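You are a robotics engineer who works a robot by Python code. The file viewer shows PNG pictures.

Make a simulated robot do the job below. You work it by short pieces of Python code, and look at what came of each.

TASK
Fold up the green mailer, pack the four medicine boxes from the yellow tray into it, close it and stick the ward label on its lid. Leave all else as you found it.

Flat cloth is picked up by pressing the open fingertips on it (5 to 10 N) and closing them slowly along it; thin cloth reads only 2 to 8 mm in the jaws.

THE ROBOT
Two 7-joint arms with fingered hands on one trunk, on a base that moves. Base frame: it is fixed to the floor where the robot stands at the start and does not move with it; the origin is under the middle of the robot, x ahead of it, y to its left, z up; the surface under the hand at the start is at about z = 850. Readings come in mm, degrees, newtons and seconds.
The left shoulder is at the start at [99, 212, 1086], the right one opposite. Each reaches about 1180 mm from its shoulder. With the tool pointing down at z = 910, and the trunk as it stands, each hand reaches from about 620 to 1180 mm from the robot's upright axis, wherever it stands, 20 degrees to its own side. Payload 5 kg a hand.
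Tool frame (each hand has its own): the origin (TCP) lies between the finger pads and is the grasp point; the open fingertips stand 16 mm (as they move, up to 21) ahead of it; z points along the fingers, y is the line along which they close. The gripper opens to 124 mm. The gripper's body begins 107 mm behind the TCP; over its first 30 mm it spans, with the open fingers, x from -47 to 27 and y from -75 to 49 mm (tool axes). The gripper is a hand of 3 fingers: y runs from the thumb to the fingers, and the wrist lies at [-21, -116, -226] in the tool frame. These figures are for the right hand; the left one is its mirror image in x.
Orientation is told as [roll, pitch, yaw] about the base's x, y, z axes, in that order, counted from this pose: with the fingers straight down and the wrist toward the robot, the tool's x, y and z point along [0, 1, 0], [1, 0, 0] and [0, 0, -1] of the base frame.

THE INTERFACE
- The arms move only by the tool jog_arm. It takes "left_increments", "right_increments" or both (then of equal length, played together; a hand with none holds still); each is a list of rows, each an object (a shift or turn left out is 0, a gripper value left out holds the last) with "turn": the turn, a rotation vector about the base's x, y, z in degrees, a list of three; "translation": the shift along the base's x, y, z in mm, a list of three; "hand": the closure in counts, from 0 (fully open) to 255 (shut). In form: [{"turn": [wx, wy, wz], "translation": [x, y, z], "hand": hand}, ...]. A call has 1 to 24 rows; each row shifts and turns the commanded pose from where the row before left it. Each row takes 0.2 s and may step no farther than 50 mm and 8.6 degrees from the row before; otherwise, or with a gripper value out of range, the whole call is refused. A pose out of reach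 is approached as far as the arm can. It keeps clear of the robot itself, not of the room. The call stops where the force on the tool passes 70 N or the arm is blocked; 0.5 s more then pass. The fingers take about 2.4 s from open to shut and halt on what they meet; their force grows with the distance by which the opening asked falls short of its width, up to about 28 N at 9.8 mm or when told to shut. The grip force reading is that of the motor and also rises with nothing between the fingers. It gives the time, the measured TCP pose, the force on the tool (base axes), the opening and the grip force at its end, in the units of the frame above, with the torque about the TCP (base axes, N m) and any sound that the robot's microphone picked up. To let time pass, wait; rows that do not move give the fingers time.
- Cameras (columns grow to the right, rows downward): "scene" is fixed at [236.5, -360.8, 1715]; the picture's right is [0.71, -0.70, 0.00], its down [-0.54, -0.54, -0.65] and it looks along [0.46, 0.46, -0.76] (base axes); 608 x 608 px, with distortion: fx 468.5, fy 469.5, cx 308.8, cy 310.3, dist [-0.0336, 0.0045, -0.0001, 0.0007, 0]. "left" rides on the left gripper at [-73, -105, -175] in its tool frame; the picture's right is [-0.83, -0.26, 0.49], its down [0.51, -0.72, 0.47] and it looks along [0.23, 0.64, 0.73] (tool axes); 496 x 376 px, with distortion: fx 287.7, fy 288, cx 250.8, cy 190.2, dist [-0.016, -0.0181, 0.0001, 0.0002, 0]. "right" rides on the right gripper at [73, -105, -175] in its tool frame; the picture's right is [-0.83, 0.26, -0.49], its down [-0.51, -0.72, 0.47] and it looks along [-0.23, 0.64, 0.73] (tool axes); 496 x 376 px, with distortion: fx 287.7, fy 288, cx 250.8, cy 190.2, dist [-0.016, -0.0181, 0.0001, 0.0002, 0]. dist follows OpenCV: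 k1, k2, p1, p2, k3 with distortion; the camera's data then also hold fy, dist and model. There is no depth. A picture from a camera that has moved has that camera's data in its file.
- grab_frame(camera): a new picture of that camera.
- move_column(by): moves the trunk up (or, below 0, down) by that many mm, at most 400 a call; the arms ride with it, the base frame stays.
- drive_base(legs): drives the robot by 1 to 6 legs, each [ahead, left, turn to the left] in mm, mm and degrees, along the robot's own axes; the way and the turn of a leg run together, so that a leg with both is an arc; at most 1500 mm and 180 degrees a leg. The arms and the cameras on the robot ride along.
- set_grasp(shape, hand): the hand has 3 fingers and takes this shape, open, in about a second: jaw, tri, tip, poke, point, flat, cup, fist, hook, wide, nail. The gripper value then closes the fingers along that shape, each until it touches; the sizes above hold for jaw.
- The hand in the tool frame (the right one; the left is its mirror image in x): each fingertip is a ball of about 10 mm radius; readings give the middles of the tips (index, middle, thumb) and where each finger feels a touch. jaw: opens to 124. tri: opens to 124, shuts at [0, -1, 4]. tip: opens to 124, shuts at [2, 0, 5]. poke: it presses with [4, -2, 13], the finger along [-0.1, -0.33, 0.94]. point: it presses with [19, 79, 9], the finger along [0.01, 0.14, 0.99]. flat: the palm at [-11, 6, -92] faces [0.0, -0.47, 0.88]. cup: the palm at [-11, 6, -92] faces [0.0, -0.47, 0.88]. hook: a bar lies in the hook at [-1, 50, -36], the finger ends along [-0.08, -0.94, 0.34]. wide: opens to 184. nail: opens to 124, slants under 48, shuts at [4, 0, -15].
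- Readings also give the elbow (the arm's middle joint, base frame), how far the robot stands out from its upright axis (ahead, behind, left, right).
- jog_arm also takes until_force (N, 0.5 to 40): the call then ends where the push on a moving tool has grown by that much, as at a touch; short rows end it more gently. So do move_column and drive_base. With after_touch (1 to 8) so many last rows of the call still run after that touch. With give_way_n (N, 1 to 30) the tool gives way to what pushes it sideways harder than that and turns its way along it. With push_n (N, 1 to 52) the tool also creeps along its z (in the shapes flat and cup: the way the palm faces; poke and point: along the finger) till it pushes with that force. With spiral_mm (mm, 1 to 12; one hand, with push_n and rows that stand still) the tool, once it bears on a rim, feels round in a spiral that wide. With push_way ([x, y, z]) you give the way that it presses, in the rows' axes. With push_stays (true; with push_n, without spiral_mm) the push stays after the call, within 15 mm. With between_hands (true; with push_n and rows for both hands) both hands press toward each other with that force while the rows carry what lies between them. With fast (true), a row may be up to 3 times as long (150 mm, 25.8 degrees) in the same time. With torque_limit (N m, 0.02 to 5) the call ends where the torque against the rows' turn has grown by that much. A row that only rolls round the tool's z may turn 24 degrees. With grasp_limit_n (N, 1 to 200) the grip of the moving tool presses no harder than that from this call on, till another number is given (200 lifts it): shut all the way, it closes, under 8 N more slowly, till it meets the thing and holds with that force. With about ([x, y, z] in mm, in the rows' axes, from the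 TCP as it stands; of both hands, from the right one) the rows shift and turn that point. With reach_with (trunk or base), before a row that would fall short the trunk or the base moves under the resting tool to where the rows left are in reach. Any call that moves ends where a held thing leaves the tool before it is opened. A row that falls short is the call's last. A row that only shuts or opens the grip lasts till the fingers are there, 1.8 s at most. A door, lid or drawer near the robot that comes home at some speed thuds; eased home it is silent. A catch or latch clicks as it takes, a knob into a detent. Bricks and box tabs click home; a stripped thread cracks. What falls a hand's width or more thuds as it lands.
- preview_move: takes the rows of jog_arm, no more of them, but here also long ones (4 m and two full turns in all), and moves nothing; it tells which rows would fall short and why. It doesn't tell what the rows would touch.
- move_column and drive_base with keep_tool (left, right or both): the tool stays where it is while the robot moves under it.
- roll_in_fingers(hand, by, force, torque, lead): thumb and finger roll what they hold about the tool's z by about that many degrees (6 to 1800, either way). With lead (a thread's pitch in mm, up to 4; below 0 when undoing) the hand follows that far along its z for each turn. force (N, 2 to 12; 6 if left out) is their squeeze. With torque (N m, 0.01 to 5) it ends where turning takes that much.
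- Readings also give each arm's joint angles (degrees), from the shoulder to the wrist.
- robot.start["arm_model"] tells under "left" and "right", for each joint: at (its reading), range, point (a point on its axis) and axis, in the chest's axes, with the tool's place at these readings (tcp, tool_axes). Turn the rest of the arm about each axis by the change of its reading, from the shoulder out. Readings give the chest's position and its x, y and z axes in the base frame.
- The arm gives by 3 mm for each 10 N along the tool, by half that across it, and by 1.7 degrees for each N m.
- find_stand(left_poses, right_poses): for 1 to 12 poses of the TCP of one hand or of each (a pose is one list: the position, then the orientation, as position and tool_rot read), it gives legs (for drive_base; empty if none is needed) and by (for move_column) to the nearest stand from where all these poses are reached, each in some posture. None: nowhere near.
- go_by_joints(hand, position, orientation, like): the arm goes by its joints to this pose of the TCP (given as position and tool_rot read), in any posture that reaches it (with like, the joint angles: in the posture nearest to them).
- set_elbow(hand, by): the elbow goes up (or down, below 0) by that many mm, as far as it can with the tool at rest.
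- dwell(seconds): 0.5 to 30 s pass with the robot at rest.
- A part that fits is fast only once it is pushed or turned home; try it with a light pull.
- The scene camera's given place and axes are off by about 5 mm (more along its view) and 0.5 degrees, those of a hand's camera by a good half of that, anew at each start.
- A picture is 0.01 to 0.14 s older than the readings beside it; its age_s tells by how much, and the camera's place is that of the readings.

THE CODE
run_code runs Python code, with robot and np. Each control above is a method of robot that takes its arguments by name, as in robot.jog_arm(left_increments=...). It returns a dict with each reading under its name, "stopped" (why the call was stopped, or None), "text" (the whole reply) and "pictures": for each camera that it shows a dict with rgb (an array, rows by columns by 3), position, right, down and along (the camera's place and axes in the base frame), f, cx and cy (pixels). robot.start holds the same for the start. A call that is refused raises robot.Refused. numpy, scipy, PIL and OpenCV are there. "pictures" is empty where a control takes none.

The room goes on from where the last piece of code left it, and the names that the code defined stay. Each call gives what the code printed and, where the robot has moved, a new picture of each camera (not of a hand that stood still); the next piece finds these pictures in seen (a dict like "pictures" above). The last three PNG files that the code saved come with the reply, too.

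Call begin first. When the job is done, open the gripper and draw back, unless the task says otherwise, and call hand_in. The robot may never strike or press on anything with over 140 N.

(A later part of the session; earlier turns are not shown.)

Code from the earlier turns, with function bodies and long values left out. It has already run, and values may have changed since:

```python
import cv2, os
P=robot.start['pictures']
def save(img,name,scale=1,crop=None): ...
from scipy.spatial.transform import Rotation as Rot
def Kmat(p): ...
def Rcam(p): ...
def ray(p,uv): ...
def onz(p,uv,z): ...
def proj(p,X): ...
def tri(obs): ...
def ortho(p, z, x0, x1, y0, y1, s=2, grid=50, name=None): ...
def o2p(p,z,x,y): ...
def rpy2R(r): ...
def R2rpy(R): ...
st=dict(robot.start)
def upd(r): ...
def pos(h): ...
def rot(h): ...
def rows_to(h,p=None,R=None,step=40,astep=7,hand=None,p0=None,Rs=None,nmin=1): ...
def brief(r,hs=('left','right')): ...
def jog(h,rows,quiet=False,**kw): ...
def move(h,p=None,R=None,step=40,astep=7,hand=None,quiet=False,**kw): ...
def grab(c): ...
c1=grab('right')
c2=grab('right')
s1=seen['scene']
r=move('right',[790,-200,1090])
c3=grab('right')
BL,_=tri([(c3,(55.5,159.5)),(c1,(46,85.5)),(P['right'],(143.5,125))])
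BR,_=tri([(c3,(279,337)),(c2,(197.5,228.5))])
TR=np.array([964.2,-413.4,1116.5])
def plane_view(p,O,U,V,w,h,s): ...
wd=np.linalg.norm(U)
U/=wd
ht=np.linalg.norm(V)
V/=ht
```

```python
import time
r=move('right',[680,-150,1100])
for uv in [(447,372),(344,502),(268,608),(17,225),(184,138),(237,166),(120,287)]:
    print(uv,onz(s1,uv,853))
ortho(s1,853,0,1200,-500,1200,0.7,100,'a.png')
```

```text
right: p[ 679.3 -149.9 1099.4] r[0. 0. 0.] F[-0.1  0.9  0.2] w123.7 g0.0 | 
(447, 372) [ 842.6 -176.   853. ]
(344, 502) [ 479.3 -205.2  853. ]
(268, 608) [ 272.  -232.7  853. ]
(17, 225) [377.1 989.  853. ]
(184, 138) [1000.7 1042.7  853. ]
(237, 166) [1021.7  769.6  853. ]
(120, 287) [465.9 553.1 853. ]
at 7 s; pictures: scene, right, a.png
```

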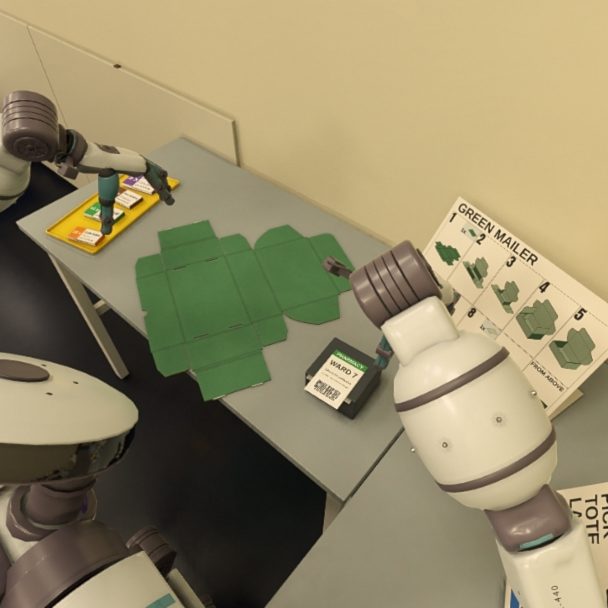

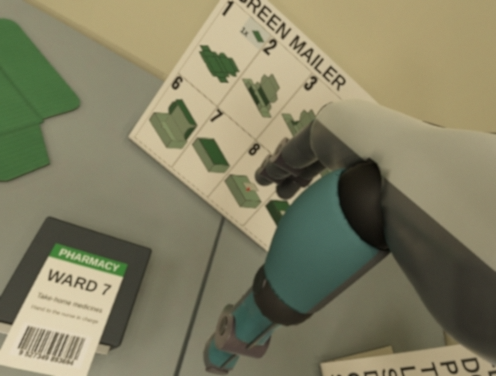

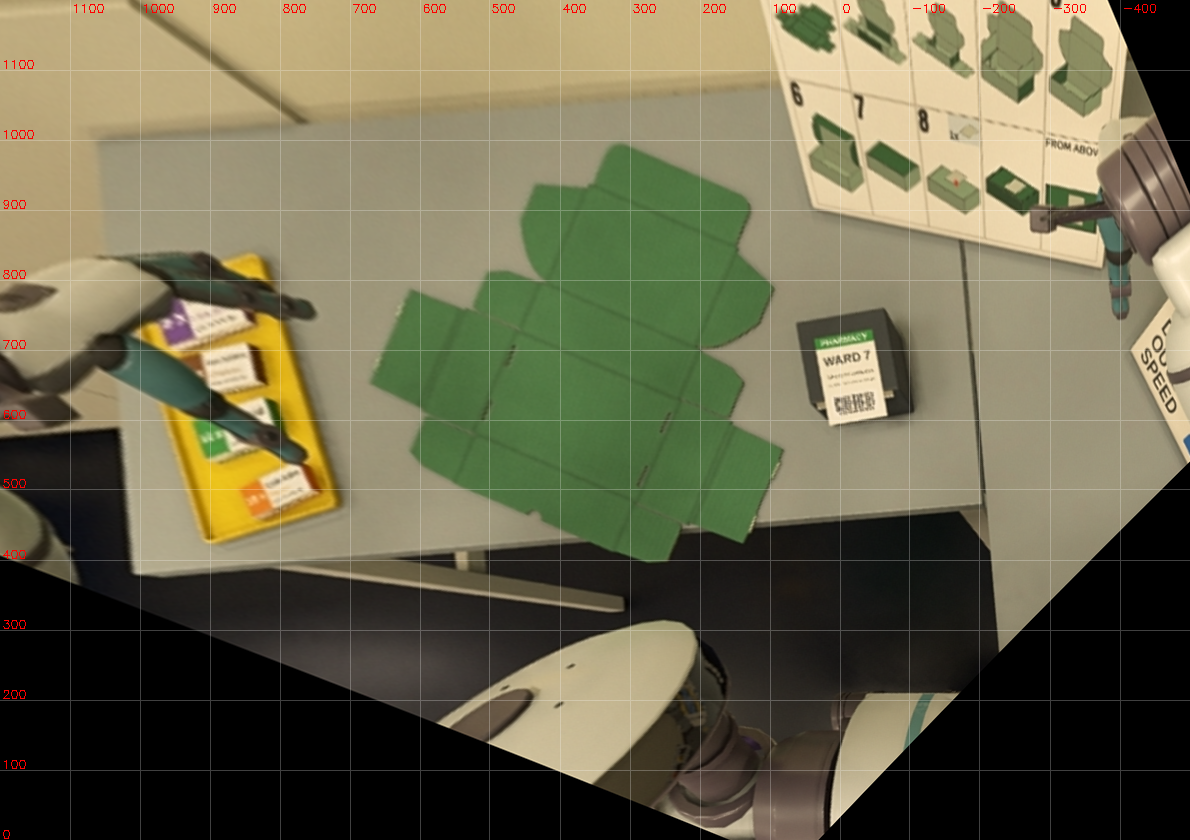

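```python
rows=rows_to('left',[420,620,1150],rpy2R([0,0,85]))
print(robot.preview_move(left_increments=rows)['text'])
rows=rows_to('left',[480,600,1150],rpy2R([0,25,70]))
print(robot.preview_move(left_increments=rows)['text'])
for uv in [(0,350),(0,200),(100,350),(130,420)]: print(onz(s1,uv,0))
```

```text
left hand would fall short: row 8, 9, 10, 11, 12, 13 (row 8: joint 1, 3, 6 at its end (1 is at the shoulder); short by 4.0 mm and 2.0 degrees; another posture of the arm reaches the last pose; with reach_with the robot looks for a place from which the rows are in reach)
left fingertips at the last pose, as now bent (base frame): [[436.0, 690.0, 1146.0], [411.0, 692.0, 1145.0], [414.0, 548.0, 1148.0]]
every row is in reach
left fingertips at the last pose, as now bent (base frame): [[510.0, 656.0, 1117.0], [486.0, 664.0, 1116.0], [457.0, 538.0, 1179.0]]
[  96.9 1497.1    0. ]
[ 538. 2641.    0.]
[ 426.9 1173.3    0. ]
[342.  772.2   0. ]
at 7 s; pictures: scene
```

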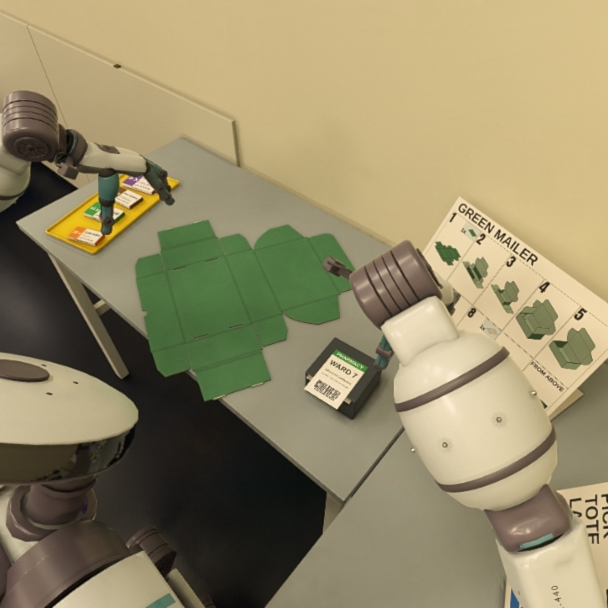

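```python
r=move('left',[560,640,1150],[0,0,0])
cL1=grab('left');save(cL1['rgb'],'a.png',2)
r=move('left',[480,600,1150],[0,25,70])
cL2=grab('left');save(cL2['rgb'],'b.png',2)
print(cL2['position'],cL2['along'])
```

```text
left: p[ 559.3  641.  1151. ] r[-0.1  0.1  0. ] F[-0.3 -0.1 -0.9] w123.7 g0.1 | 
left: p[ 513.3  614.9 1149. ] r[-3.7 14.9 40.8] F[-0.1 -0.6 -0.5] w123.8 g0.1 | 
[ 512.2  532.6 1350.3] [ 0.2  0.4 -0.9]
at 10 s; pictures: scene, left, a.png, b.png
```

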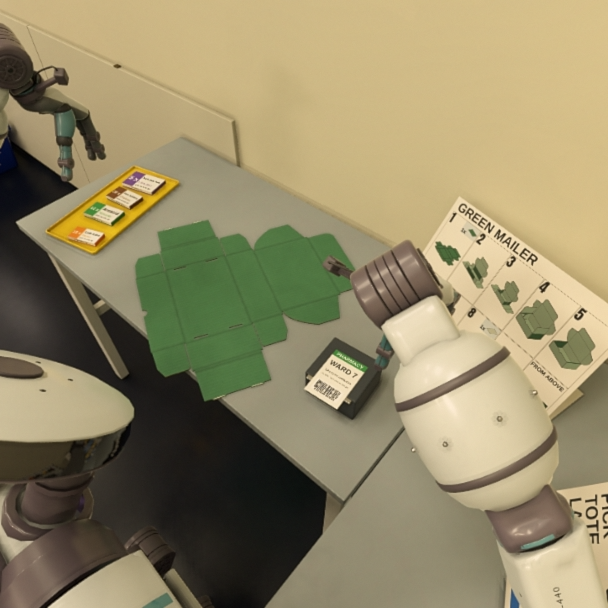

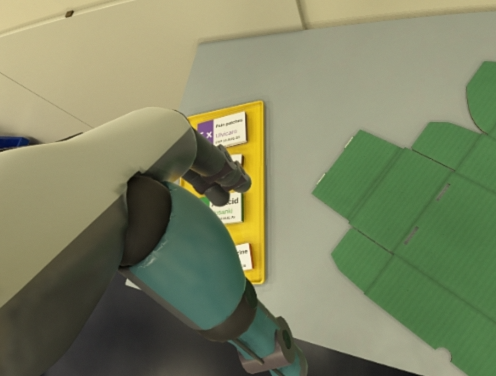

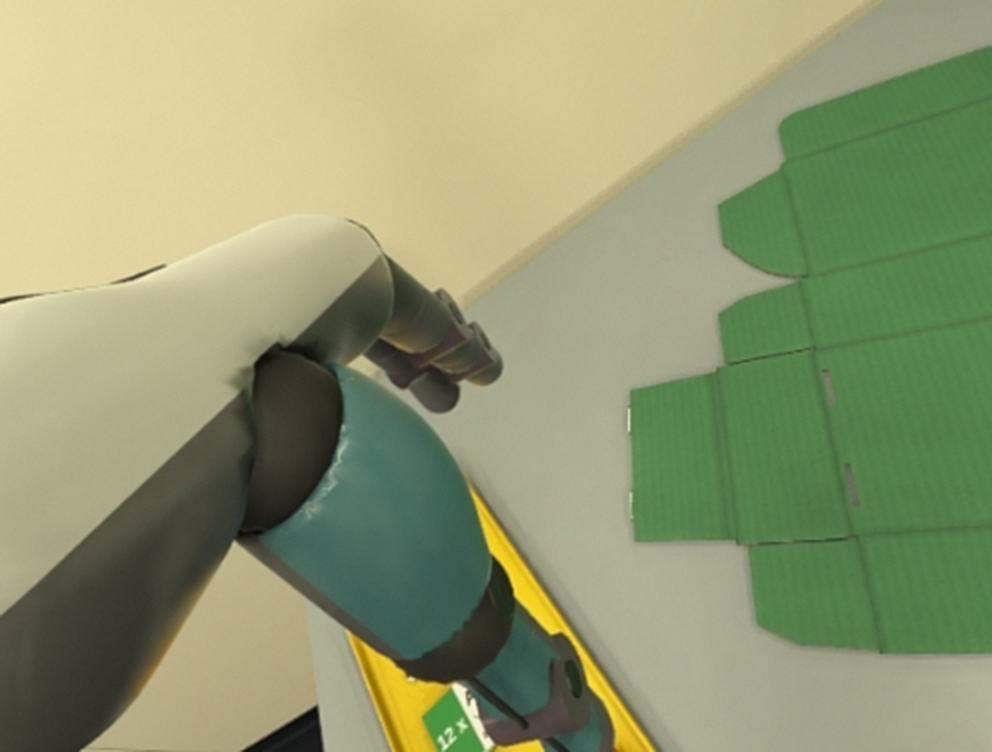

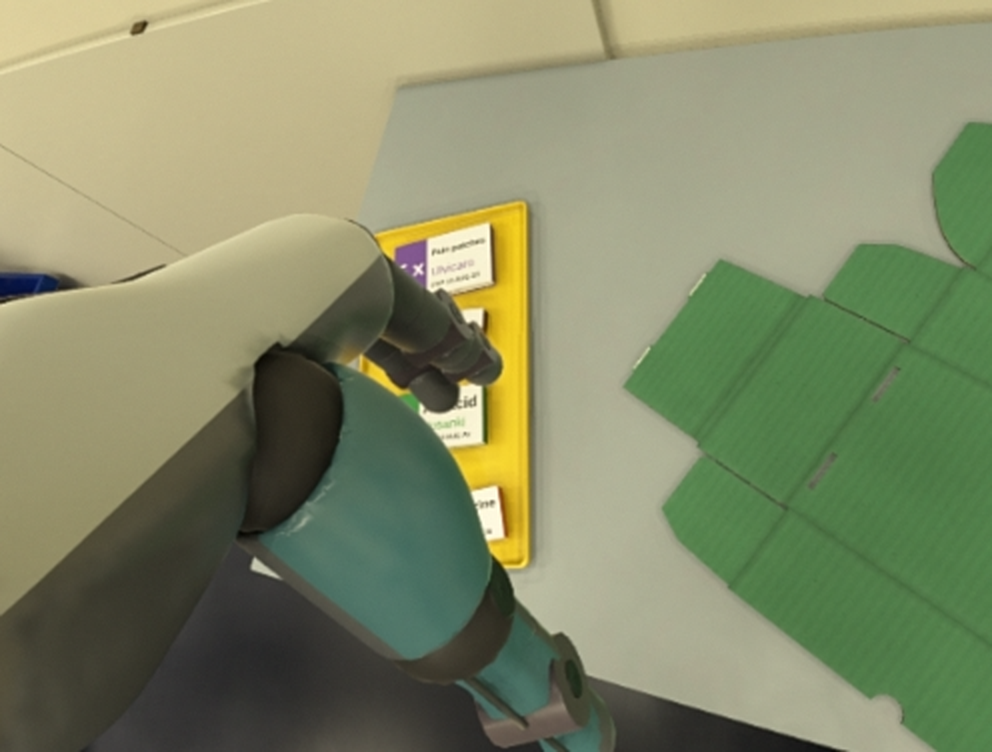

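```python
print(r['text'])
print(r.keys())
```

```text
clock: 10.1
left_position: [513.3, 614.9, 1149.0]
left_tool_rot: [-3.7, 14.9, 40.8]
left_ft_force: [-0.1, -0.6, -0.5]
left_wrist_torque: [-0.03, 0.01, -0.01]
left_width: 123.8
left_grasp_force: 0.1
left_shape: jaw
left_fingertips: [[-8.8, 70.8, 3.4], [15.9, 70.8, 5.0], [-0.4, -71.6, 2.3]]
left_joint angles: [47.3, 89.1, 31.3, 105.8, 83.1, -115.6, 52.0]
left_elbow: [130.9, 687.1, 1103.1]
left hand out of reach, approached as far as the arm can: row 7 (row 7: joint 6 at its end (1 is at the shoulder); short by 4.0 mm and 3.0 degrees)
right_position: [679.4, -149.9, 1099.6]
right_tool_rot: [0.0, 0.0, 0.0]
right_ft_force: [0.9, 0.4, -0.1]
right_wrist_torque: [0.03, 0.02, 0.0]
right_width: 123.7
right_grasp_force: 0.0
right_shape: jaw
right_fingertips: [[9.3, 70.5, 4.3], [-16.0, 71.6, 4.2], [-0.4, -71.6, 1.5]]
right_joint angles: [130.3, 48.2, -61.9, 119.7, 72.5, -102.4, 64.3]
right_elbow: [439.9, -552.0, 1126.0]
left joints allow a turn about the tool's z of: [130.0, 0.0]
trunk travel left (down, up): [-274.0, 290.0]
robot x, y, heading: [-1.9, 0.1, -0.0]
stands out: [775.0, 297.0, 762.0, 637.0]
chest position: [83.0, -0.2, 1095.7]
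chest axes: [[0.8067, 0.0001, -0.5909], [0.0, 1.0, 0.0001], [0.5909, -0.0001, 0.8067]]
dict_keys(['stopped', 'text', 'clock', 'left_position', 'left_tool_rot', 'left_ft_force', 'left_wrist_torque', 'left_width', 'left_grasp_force', 'left_shape', 'left_fingertips', 'left_joint angles', 'left_elbow', 'left hand out of reach, approached as far as the arm can', 'right_position', 'right_tool_rot', 'right_ft_force', 'right_wrist_torque', 'right_width', 'right_grasp_force', 'right_shape', 'right_fingertips', 'right_joint angles', 'right_elbow', "left joints allow a turn about the tool's z of", 'trunk travel left (down, up)', 'robot x, y, heading', 'stands out', 'chest position', 'chest axes', 'pictures'])
at 10 s; pictures: none, as the robot has not moved
```

```python
from scipy.optimize import least_squares
AM=robot.start['arm_model']
STD=set(k for k in robot.start.keys())
def brief(r,hs=('left','right')):
    s=''
    for h in hs:
        if h+'_position' in r:
            s+=f"{h[0].upper()}: p{np.array(r[h+'_position'])} r{np.array(r[h+'_tool_rot'])} F{np.array(r[h+'_ft_force'])} w{r[h+'_width']} g{r[h+'_grasp_force']} | "
    if r.get('stopped'): s+=' STOP:'+str(r['stopped'])
    for ln in r['text'].split('\n'):
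        k=ln.split(':')[0]
        if k not in STD and 'joints allow' not in k and not k.startswith('stopped'): s+='\n   >'+ln
    print(s)
def short(r): return any('out of reach' in k for k in r)
def jog(h,rows,quiet=False,**kw):
    r=None
    for i in range(0,len(rows),24):
        r=upd(robot.jog_arm(**{h+'_increments':rows[i:i+24]},**kw))
        if r['stopped'] or short(r): break
    if not quiet or r['stopped'] or short(r): brief(r,(h,))
    return r
def rod(a,t):
    x,y,z=a;K=np.array([[0,-z,y],[z,0,-x],[-y,x,0]]);return np.eye(3)+np.sin(t)*K+(1-np.cos(t))*K@K
_A={h:(np.array(AM[h]['at']),np.array(AM[h]['point']),np.array(AM[h]['axis'])/np.linalg.norm(AM[h]['axis'],axis=1)[:,None],np.array(AM[h]['tcp']),np.array(AM[h]['tool_axes']).T,np.array(AM[h]['range'])) for h in AM}
def chest(): return np.array(st['chest position'],float),np.array(st['chest axes'],float).T
def fk(h,q,ch=None):
    at,pt,ax,tcp,TR,rg=_A[h];R=np.eye(3);t=np.zeros(3);J=[]
    for i in range(7):
        J.append(R@pt[i]+t)
        Ri=rod(ax[i],np.radians(q[i]-at[i]));t=R@(pt[i]-Ri@pt[i])+t;R=R@Ri
    cp,cR=chest() if ch is None else ch
    return cp+cR@(R@tcp+t),cR@R@TR,np.array(J)@cR.T+cp
def ik(h,p,R,q0=None,ch=None,margin=2,wreg=0.01):
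    rg=_A[h][5];q0=np.array(st[h+'_joint angles'] if q0 is None else q0,float)
    lo,hi=rg[:,0]+margin,rg[:,1]-margin;q0=np.clip(q0,lo+.01,hi-.01)
    def f(q):
        P_,R_,_=fk(h,q,ch)
        return np.r_[P_-p,3*Rot.from_matrix(R_@R.T).as_rotvec(degrees=True),wreg*(q-q0)]
    s=least_squares(f,q0,bounds=(lo,hi),max_nfev=60)
    e=f(s.x);return s.x,np.linalg.norm(e[:3]),np.linalg.norm(e[3:6])/3
for h in ('left','right'):
    p_,R_,J=fk(h,st[h+'_joint angles']);print(p_,pos(h),R2rpy(R_),J[3],J[5])
t=time.time()
for p_,rp in [([350,650,1100],[0,70,-30]),([300,700,1100],[0,60,0]),([250,750,1100],[0,60,30]),([200,800,1100],[0,30,80]),([100,900,1100],[0,20,110])]:
    print(p_,rp,ik('left',np.array(p_),rpy2R(rp)))
print(time.time()-t)
```

```text
[ 512.6  616.3 1149.1] [ 513.3  614.9 1149. ] [-3.8 14.9 40.9] [ 127.1  690.1 1100.8] [ 447.9  608.  1395. ]
[ 679.8 -150.4 1097.7] [ 679.4 -149.9 1099.6] [-0.   0.2 -0.1] [ 439.5 -547.4 1125. ] [ 564.6 -171.6 1323.5]
[350, 650, 1100] [0, 70, -30] (array([  50.9,  121.7,  -14.7,  109.7,  107.7, -113. ,  -22.3]), np.float64(0.0017651588043073525), np.float64(0.0008563264754891703))
[300, 700, 1100] [0, 60, 0] (array([  68. ,  120.9,  -31.3,   98.9,  113.1, -113. ,   -8.2]), np.float64(0.0019105364151003868), np.float64(0.0007699114005599018))
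[250, 750, 1100] [0, 60, 30] (array([  73.3,  123.9,  -43.5,   87.4,  118.6, -113. ,    5.6]), np.float64(0.0016868277356346401), np.float64(0.0008312826184725222))
[200, 800, 1100] [0, 30, 80] (array([ 102.3,  133.2,  -54.3,   96.5,  103.2, -100.6,   49.6]), np.float64(0.001893004444035182), np.float64(0.0008579169001234795))
[100, 900, 1100] [0, 20, 110] (array([ -59.2,   49.6,  123.8,   89.5,   76.3, -113. ,   63.4]), np.float64(0.0031389132793490275), np.float64(0.001744829958314891))
0.2542684078216553
at 10 s; pictures: none, as the robot has not moved
```

```python
def gbj(h,p,R,like=None):
    rp=R if np.shape(R)==(3,) else R2rpy(R)
    kw={} if like is None else {'like':[float(x) for x in like]}
    r=upd(robot.go_by_joints(hand=h,position=[float(x) for x in p],orientation=[float(x) for x in rp],**kw));brief(r,(h,));return r
r=gbj('left',[280,750,1120],[0,60,10],[68,120,-31,99,113,-110,-8])
c=grab('left');save(c['rgb'],'a.png',2)
ortho(c,0,-1000,700,-300,1600,0.5,200,'b.png');
```

```text
L: p[ 280.6  749.  1120.5] r[ 0.3 60.2 10.3] F[ 0.7  0.6 -0.4] w123.8 g0.0 |
at 13 s; pictures: scene, left, a.png, b.png
```

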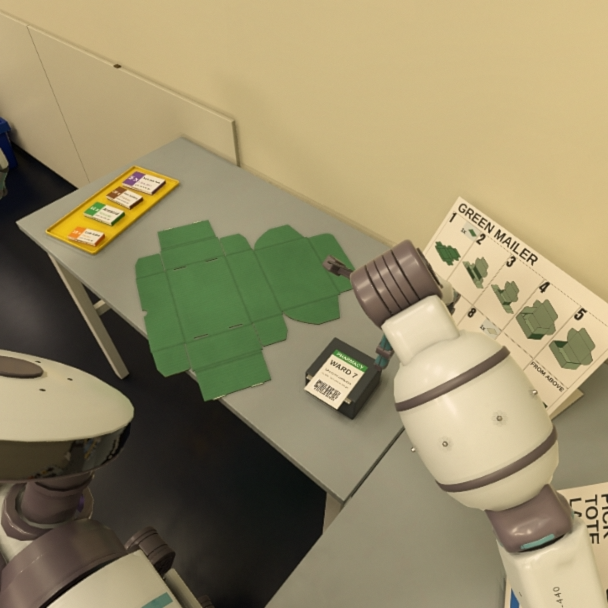

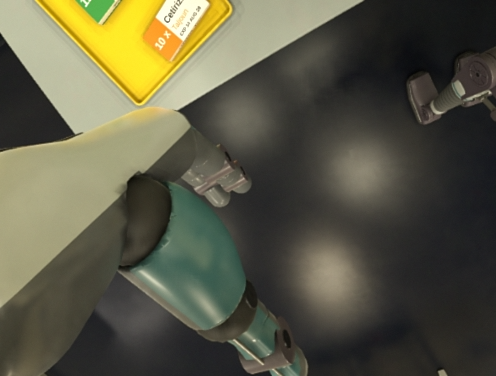

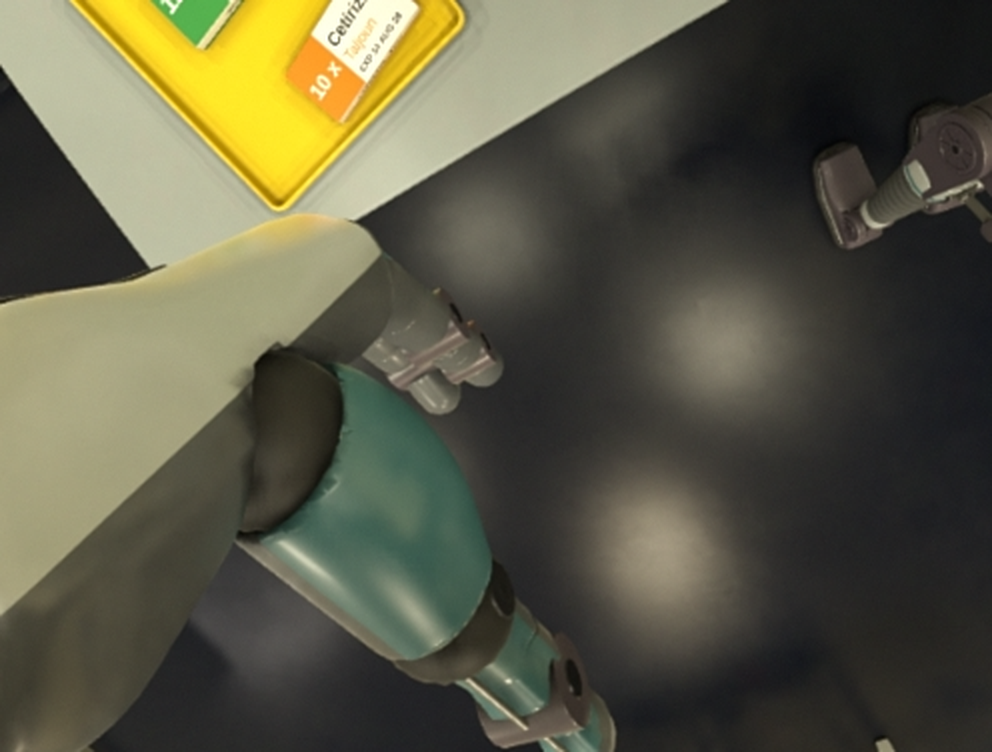

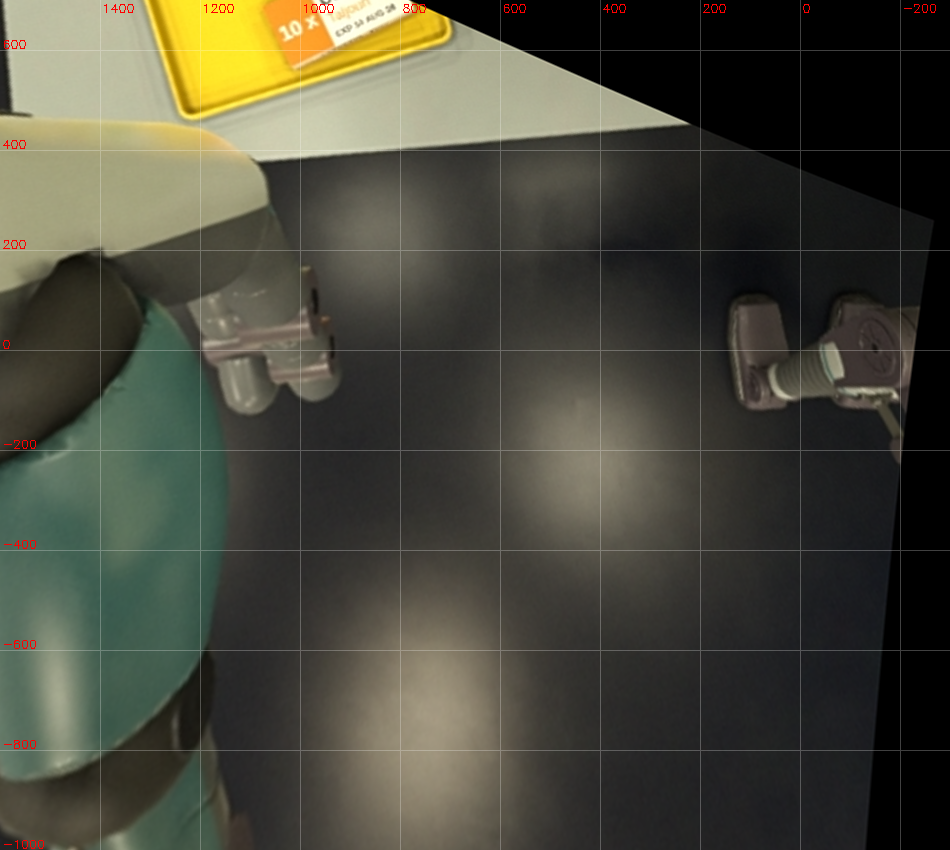

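```python
r=gbj('left',[680,250,1120],[0,0,0],[110,40,42,122,58,-110,59])
print(st['left_joint angles'])
r=upd(robot.drive_base(legs=[[-150,100,0],[-120,280,5]]));print(r['text'])
```

```text
L: p[ 679.9  249.4 1120.3] r[0.2 0.  0.2] F[-0.1 -0.1  0.1] w123.8 g0.1 | 
[12.1, 126.7, 43.9, 118.2, 95.2, -63.2, 56.8]
clock: 21.5
left_position: [372.7, 683.3, 1119.5]
left_tool_rot: [0.1, 0.0, 5.1]
left_ft_force: [0.0, 0.4, 0.4]
left_wrist_torque: [-0.02, -0.02, 0.0]
left_width: 123.8
left_grasp_force: 0.1
left_shape: jaw
left_fingertips: [[-8.8, 70.8, 3.4], [15.1, 71.6, 5.2], [-0.4, -71.6, 2.3]]
left_joint angles: [12.1, 126.7, 44.0, 118.1, 95.3, -63.1, 56.8]
left_elbow: [-87.9, 975.2, 1354.1]
right_position: [406.9, 282.9, 1100.9]
right_tool_rot: [0.0, -0.1, 4.9]
right_ft_force: [0.4, 0.1, 0.3]
right_wrist_torque: [0.01, -0.01, -0.01]
right_width: 123.7
right_grasp_force: 0.1
right_shape: jaw
right_fingertips: [[9.3, 70.5, 4.3], [-16.0, 71.6, 4.2], [-0.4, -71.6, 1.5]]
right_joint angles: [130.3, 48.2, -61.9, 119.8, 72.5, -102.4, 64.3]
right_elbow: [200.3, -135.8, 1127.5]
trunk travel left (down, up): [-274.0, 289.0]
robot x, y, heading: [-281.9, 378.1, 4.9]
stands out: [776.0, 297.0, 676.0, 636.0]
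chest position: [-200.5, 382.8, 1097.1]
chest axes: [[0.8043, 0.0682, -0.5903], [-0.0847, 0.9964, -0.0004], [0.5881, 0.0503, 0.8072]]
at 22 s; pictures: scene, right, left
```

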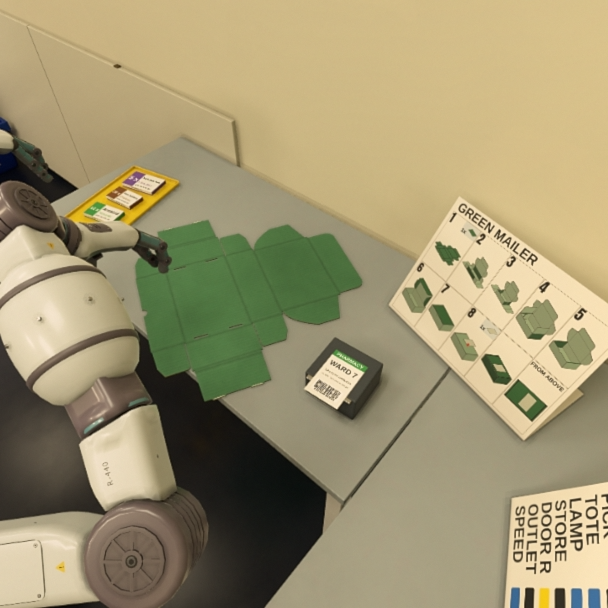

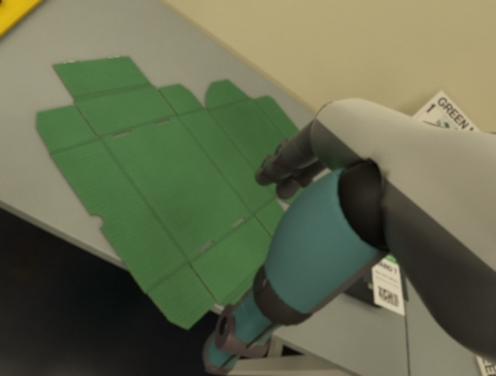

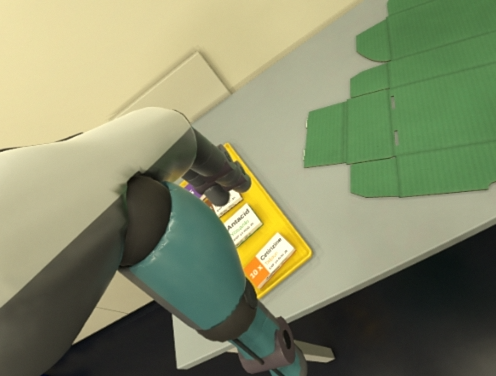

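```python
CAM={'left':(np.array([-73,-105,-175.]),np.array([[-.83,-.26,.49],[.51,-.72,.47],[.23,.64,.73]])),
     'right':(np.array([73,-105,-175.]),np.array([[-.83,.26,-.49],[-.51,-.72,.47],[-.23,.64,.73]]))}
def look_solve(h,campos,target,q0=None,px=None,margin=6):
    # free roll; target shown at pixel px
    if px is None: px=(370,150) if h=='left' else (125,150)
    cp,cR=CAM[h];d=np.array([(px[0]-250.8)/287.7,(px[1]-190.2)/288,1]);d=cR.T@d;d/=np.linalg.norm(d)
    rg=_A[h][5];q0=np.array(st[h+'_joint angles'] if q0 is None else q0,float)
    lo,hi=rg[:,0]+margin,rg[:,1]-margin;q0=np.clip(q0,lo+.01,hi-.01)
    def f(q):
        P_,R_,_=fk(h,q);c=P_+R_@cp;w=np.array(target)-c;w/=np.linalg.norm(w)
        return np.r_[0.3*(c-campos),300*(R_@d-w),0.08*(q-q0)]
    s=least_squares(f,q0,bounds=(lo,hi));P_,R_,J=fk(h,s.x)
    print('look',h,'tcp',P_,'rpy',R2rpy(R_),'cam',P_+R_@cp,'q',s.x,'elbow',J[3])
    return P_,R_,s.x
r=upd(robot.move_column(by=100));brief(r);print(r['chest position'],r['chest axes'])
r=move('right',[600,200,1050],[0,0,5])
r=move('left',[560,640,1100],[0,0,5])
print(st['left_joint angles'],st['right_joint angles'])
sol=look_solve('left',np.array([560,560,1130]),[580,200,1100])
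```

```text
L: p[ 373.4  682.3 1219.9] r[0.1 0.1 5.1] F[-0.5  0.2 -0.1] w123.8 g0.0 | R: p[ 406.6  283.2 1198.3] r[-0.1  0.   4.9] F[1.  0.6 0. ] w123.7 g0.0 | 
[-216.6, 379.9, 1189.5] [[0.8513, 0.0722, -0.5197], [-0.0845, 0.9964, 0.0001], [0.5179, 0.0438, 0.8543]]
R: p[ 601.2  199.2 1052. ] r[0.2 0.3 5. ] F[ 0.5 -0.7 -0.3] w123.7 g0.1 | 
L: p[ 561.8  641.8 1100.7] r[0.  0.  5.1] F[-0.9 -0.7  0.5] w123.9 g0.0 | 
[-21.6, 141.3, 53.7, 93.8, 87.1, -54.0, 56.1] [106.6, 45.4, -56.5, 94.7, 55.9, -85.5, 40.1]
look left tcp [ 478.4  376.4 1068.1] rpy [-99.1  46.3 -33.2] cam [ 545.7  552.6 1174.8] q [-60.  141.   84.1  86.6 158.  -48.1  52.7] elbow [ 151.7  898.  1165.4]
at 27 s; pictures: scene, right, left
```

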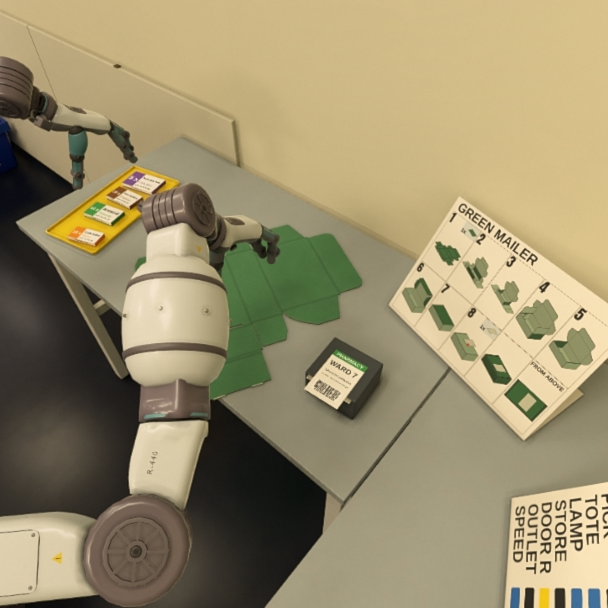

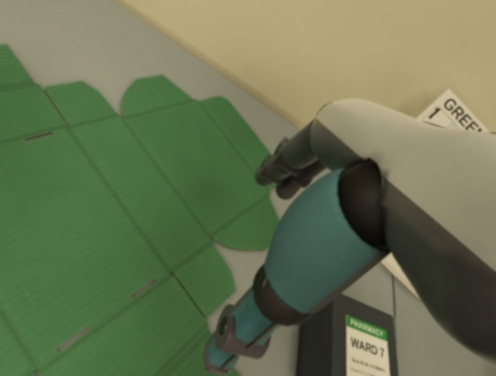

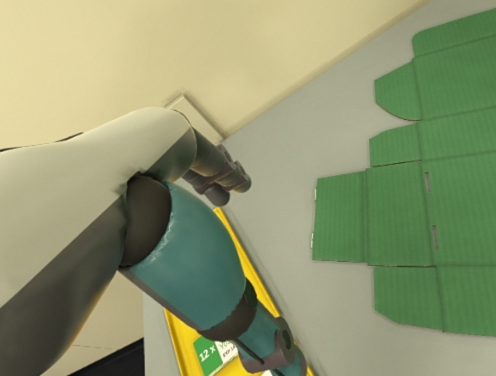

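```python
print(ik('left',pos('left'),rot('left'),q0=[106,45,-56,95,56,-85,40]))
r=gbj('left',[560,640,1120],[0,0,5],[106,45,-56,95,56,-85,40]);print(st['left_joint angles'],st['left_elbow'])
sol=look_solve('left',np.array([560,560,1150]),[580,200,1100],px=(400,120))
```

```text
(array([111.1,  39.9, -56.6,  93.8,  55.6, -91.1,  43.2]), np.float64(0.00012819678113440327), np.float64(0.00012436010929333286))
Traceback (most recent call last):
  File "code15", line 3, in <module>
    r=gbj('left',[560,640,1120],[0,0,5],[106,45,-56,95,56,-85,40]);print(st['left_joint angles'],st['left_elbow'])
  File "code12", line 5, in gbj
    r=upd(robot.go_by_joints(hand=h,position=[float(x) for x in p],orientation=[float(x) for x in rp],**kw));brief(r,(h,));return r
          ~~~~~~~~~~~~~~~~~~^^^^^^^^^^^^^^^^^^^^^^^^^^^^^^^^^^^^^^^^^^^^^^^^^^^^^^^^^^^^^^^^^^^^^^^^^^^^^^^
Refused: it found no way there; nothing moved
at 27 s; pictures: scene
```

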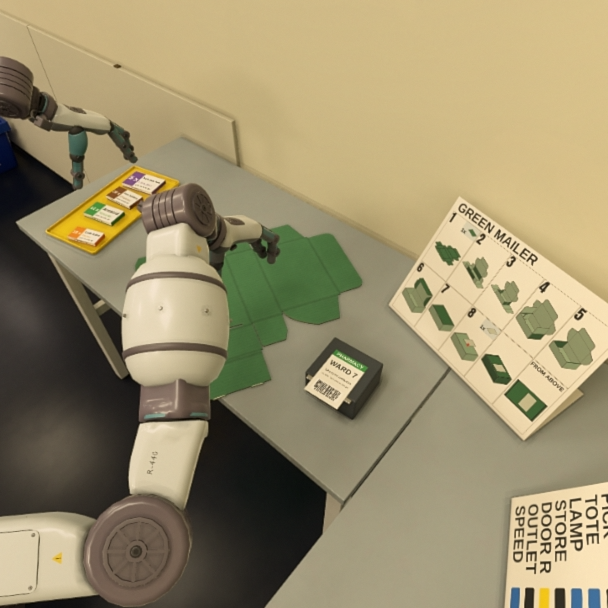

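```python
for q in [(20,115,25,115,90,-85,50),(60,90,-15,118,88,-92,50),(100,65,-50,110,75,-92,48),(112,45,-56,95,56,-90,42)]:
    p_,R_,J=fk('left',q);print(q,p_,R2rpy(R_),J[3],J[5])
```

```text
(20, 115, 25, 115, 90, -85, 50) [ 268.9  903.  1158.4] [13.8 12.1 26.5] [-179.8 1024.3 1383.6] [ 224.4  844.  1401.8]
(60, 90, -15, 118, 88, -92, 50) [ 211.7  908.3 1030.9] [-2.6 24.1 25.9] [-223.5 1072.  1186.7] [ 185.1  930.4 1282.9]
(100, 65, -50, 110, 75, -92, 48) [ 383.3  780.4 1040.6] [-6.7 13.7 11.2] [ -34.3 1031.4 1117.2] [ 315.2  815.5 1283.2]
(112, 45, -56, 95, 56, -90, 42) [ 554.   700.2 1121.8] [ 0.6 -2.4  7.5] [ 112.   938.6 1139.9] [ 427.5  702.8 1342.5]
at 27 s; pictures: none, as the robot has not moved
```

```python
for q in [(20,115,25,115,90,-85,50),(62,90,-10,118,88,-92,50),(103,65,-47,110,75,-92,48),(112,45,-56,95,56,-90,42)]:
    p_,R_,J=fk('left',q)
    try:
        gbj('left',p_,R_,q);print(st['left_joint angles'])
    except robot.Refused as e: print(e);break
sol=look_solve('left',np.array([560,560,1150]),[580,200,1100],px=(400,120))
```

```text
L: p[ 269.7  902.9 1158.6] r[13.8 12.2 26.4] F[-1.2 -0.4 -0.2] w123.9 g0.2 | 
[19.8, 115.2, 24.7, 115.1, 90.0, -84.5, 50.0]
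L: p[ 224.5  910.5 1090.3] r[-5.1 17.4 25.1] F[-0.2 -0.6  0.6] w123.9 g0.0 | 
[54.2, 90.4, -2.3, 117.9, 88.3, -91.8, 49.9]
L: p[ 392.7  781.1 1101.2] r[-8.4  8.2 11.4] F[ 0.  -0.3  0.8] w123.9 g0.1 | 
[101.8, 64.0, -44.8, 110.0, 74.3, -93.5, 47.9]
L: p[ 554.8  700.3 1120. ] r[ 0.8 -2.3  7.4] F[-0.1  0.6 -0.2] w123.9 g0.0 | 
[111.8, 44.6, -55.4, 94.8, 55.7, -90.4, 41.6]
look left tcp [ 520.9  402.2 1007. ] rpy [-76.6  23.  -32.8] cam [ 559.5  559.8 1150.6] q [ 86.3  18.9 -33.   71.6 101.2 -83.3  39.9] elbow [161.6 761.6 937.4]
at 40 s; pictures: scene, left
```

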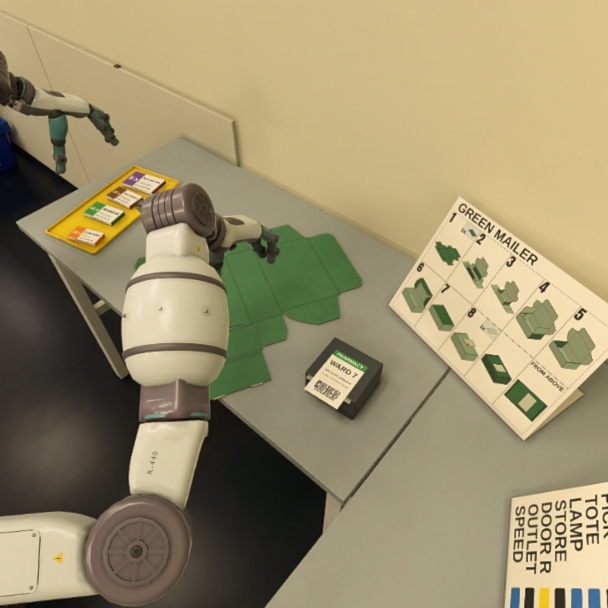

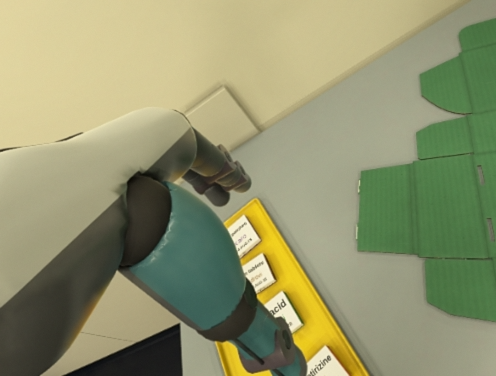

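```python
r=move('right',[600,220,1130],[0,0,5])
r=move('left',[530,430,1090],[-76,23,-30])
print(st['left_joint angles'],st['left_elbow'])
ims=[];shp={}
for s_ in ['jaw','nail','poke','point','flat','hook']:
    r=upd(robot.set_grasp(shape=s_,hand='right'));print(s_,r['right_fingertips'],r['right_width'])
    c=grab('left');shp[s_]=c;ims.append(c['rgb'])
save(np.vstack([np.hstack(ims[:3]),np.hstack(ims[3:])]),'a.png')
```

```text
R: p[ 598.4  220.4 1130.1] r[0.1 0.1 4.7] F[0.6 0.1 0.4] w123.7 g0.0 | 
L: p[ 528.8  430.6 1091.3] r[-76.1  23.3 -29.9] F[-1.   0.7  0.6] w123.9 g0.0 | 
[92.6, 23.0, -35.2, 73.1, 105.3, -82.5, 45.8] [173.2, 794.8, 988.5]
jaw [[9.3, 70.5, 4.3], [-16.0, 71.6, 4.2], [-0.4, -71.6, 1.5]] 123.7
nail [[2.0, 69.1, 3.1], [-13.3, -4.2, -53.1], [-0.4, -71.6, 1.5]] 121.7
poke [[2.6, 8.6, 6.4], [-12.7, -2.1, -49.9], [14.1, -2.3, -44.0]] 0.0
point [[18.5, 74.5, 2.9], [-14.0, -8.5, -62.3], [23.6, 38.9, -33.0]] 0.0
flat [[15.9, 117.6, -28.0], [-16.3, 127.1, -20.0], [52.9, 69.3, -57.7]] 119.0
hook [[11.5, 43.4, -19.5], [-14.8, 48.4, -10.8], [60.5, 61.8, -53.8]] 40.1
at 50 s; pictures: scene, right, left, a.png
```

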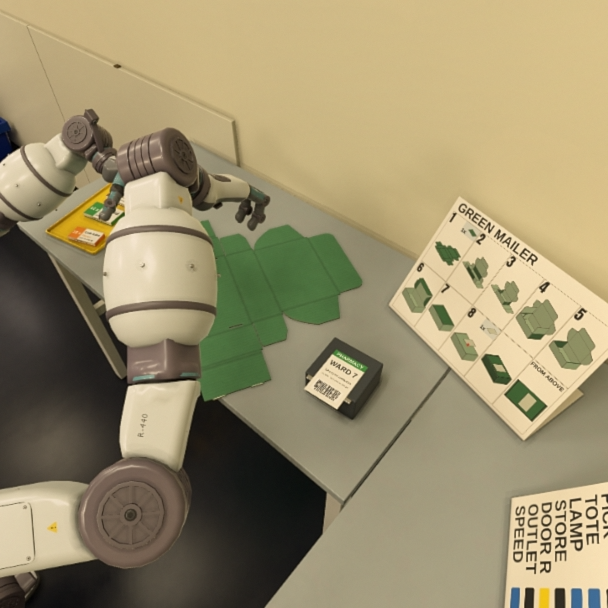

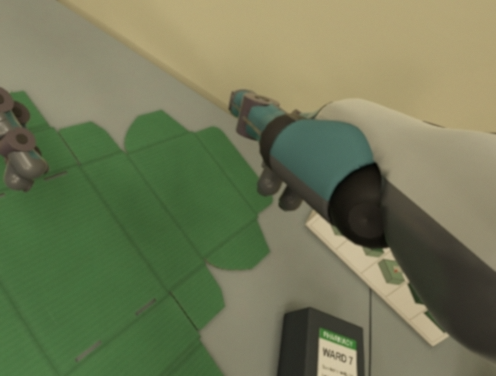

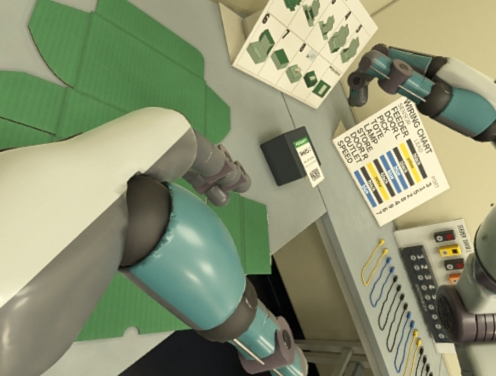

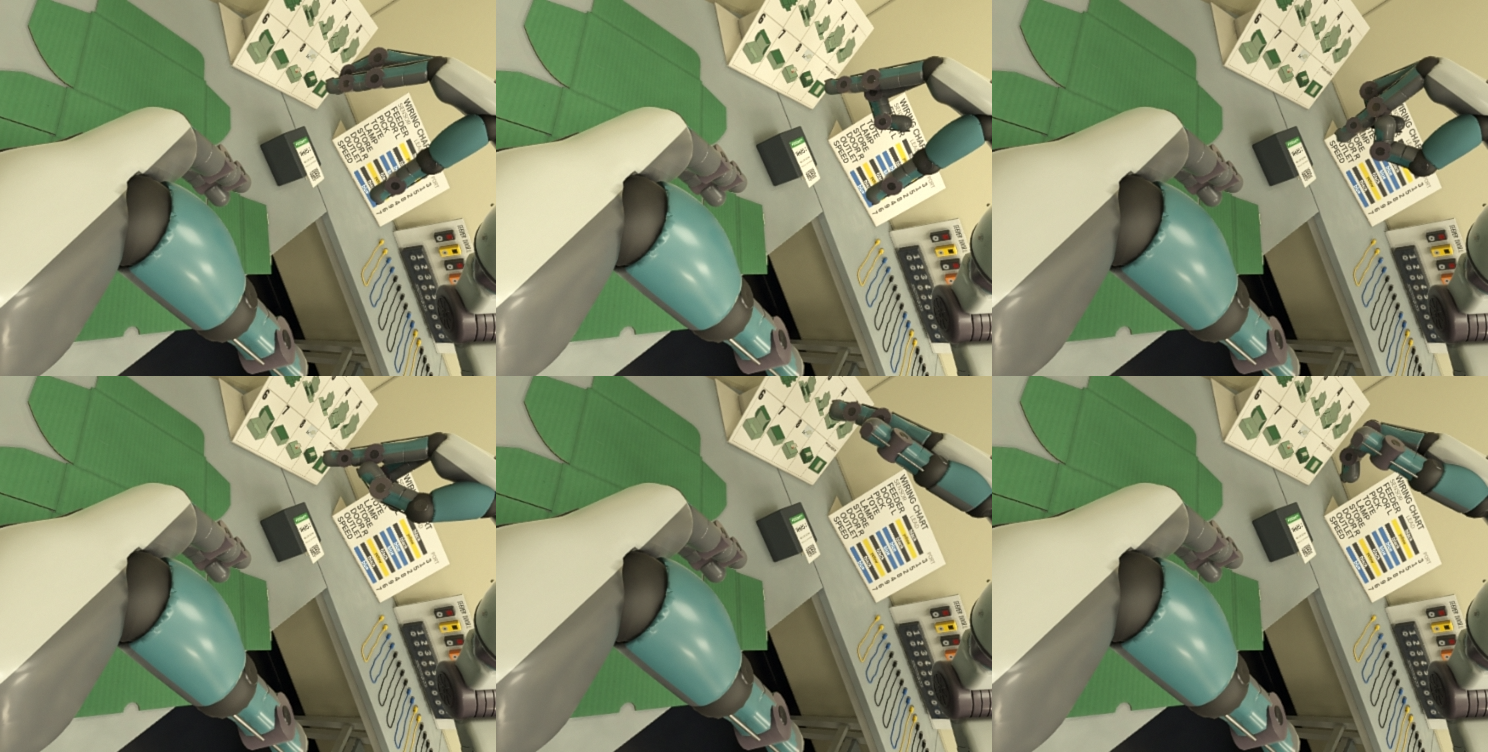

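```python
r=move('right',[600,270,1130],[0,0,5])
def profile(c,h='right',x=5,s=1.6):
    p_,R_=pos(h),rot(h)
    O=p_+R_@np.array([x,-130,40]);im=plane_view(c,O,R_[:,1],-R_[:,2],280,220,s).copy()
    ov=im.copy()
    for y in range(-120,150,20): cv2.line(ov,(int((y+130)*s),0),(int((y+130)*s),im.shape[0]),(255,0,0) if y==0 else (255,255,255),1)
    for z in range(-180,41,20): cv2.line(ov,(0,int((z+180)*s)),(im.shape[1],int((z+180)*s)),(255,0,0) if z==0 else (255,255,255),1)
    return cv2.addWeighted(im,.7,ov,.3,0)
def grip(h,v,n=1,**kw):
    r=upd(robot.jog_arm(**{h+'_increments':[{'hand':int(v)}]*n},**kw));return r
ims=[];lab=[]
for s_,cl in [('point',[None]),('poke',[None]),('jaw',[0,130,255]),('nail',[0,150,200,255])]:
    r=upd(robot.set_grasp(shape=s_,hand='right'))
    for v in cl:
        if v is not None and v>0: r=grip('right',v,2)
        print(s_,v,r['right_fingertips'],r['right_width'],r['right_grasp_force'])
        im=profile(grab('left'));cv2.putText(im,f'{s_} {v}',(5,20),0,.6,(255,0,0),2);ims.append(im)
save(np.vstack([np.hstack(ims[i:i+3]) for i in (0,3,6)]),'a.png')
```

```text
R: p[ 598.7  272.  1129.9] r[-0.1  0.   5.2] F[-0.6  0.6 -0.8] w39.9 g0.0 | 
point None [[18.7, 79.0, -0.8], [-14.2, -10.4, -62.0], [22.8, 41.4, -34.4]] 0.0 0.1
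poke None [[3.8, 7.4, 6.5], [-12.2, -3.7, -50.9], [14.2, -2.4, -43.8]] 0.0 0.1
jaw 0 [[8.1, 66.2, 5.6], [-14.1, 62.3, 5.3], [0.9, -68.6, 2.4]] 112.6 0.1
jaw 130 [[8.2, 40.8, 4.9], [-15.4, 41.0, 4.8], [0.1, -41.3, 3.8]] 60.6 0.0
jaw 255 [[8.3, 5.8, 5.6], [-15.3, 1.8, 2.9], [-0.9, -5.6, 1.5]] 0.1 28.3
nail 0 [[1.3, 64.9, 4.7], [-13.9, -4.9, -56.1], [0.2, -67.9, 3.2]] 111.8 0.0
nail 150 [[3.8, 35.3, -11.6], [-13.1, -3.8, -56.9], [2.4, -36.4, -14.1]] 51.7 0.1
nail 200 [[4.0, 24.2, -14.1], [-13.1, -3.8, -56.9], [1.6, -25.0, -15.7]] 27.3 0.1
nail 255 [[8.2, 4.3, -15.2], [-13.0, -4.3, -59.4], [4.0, -8.9, -16.6]] 0.4 28.9
at 67 s; pictures: scene, right, a.png
```

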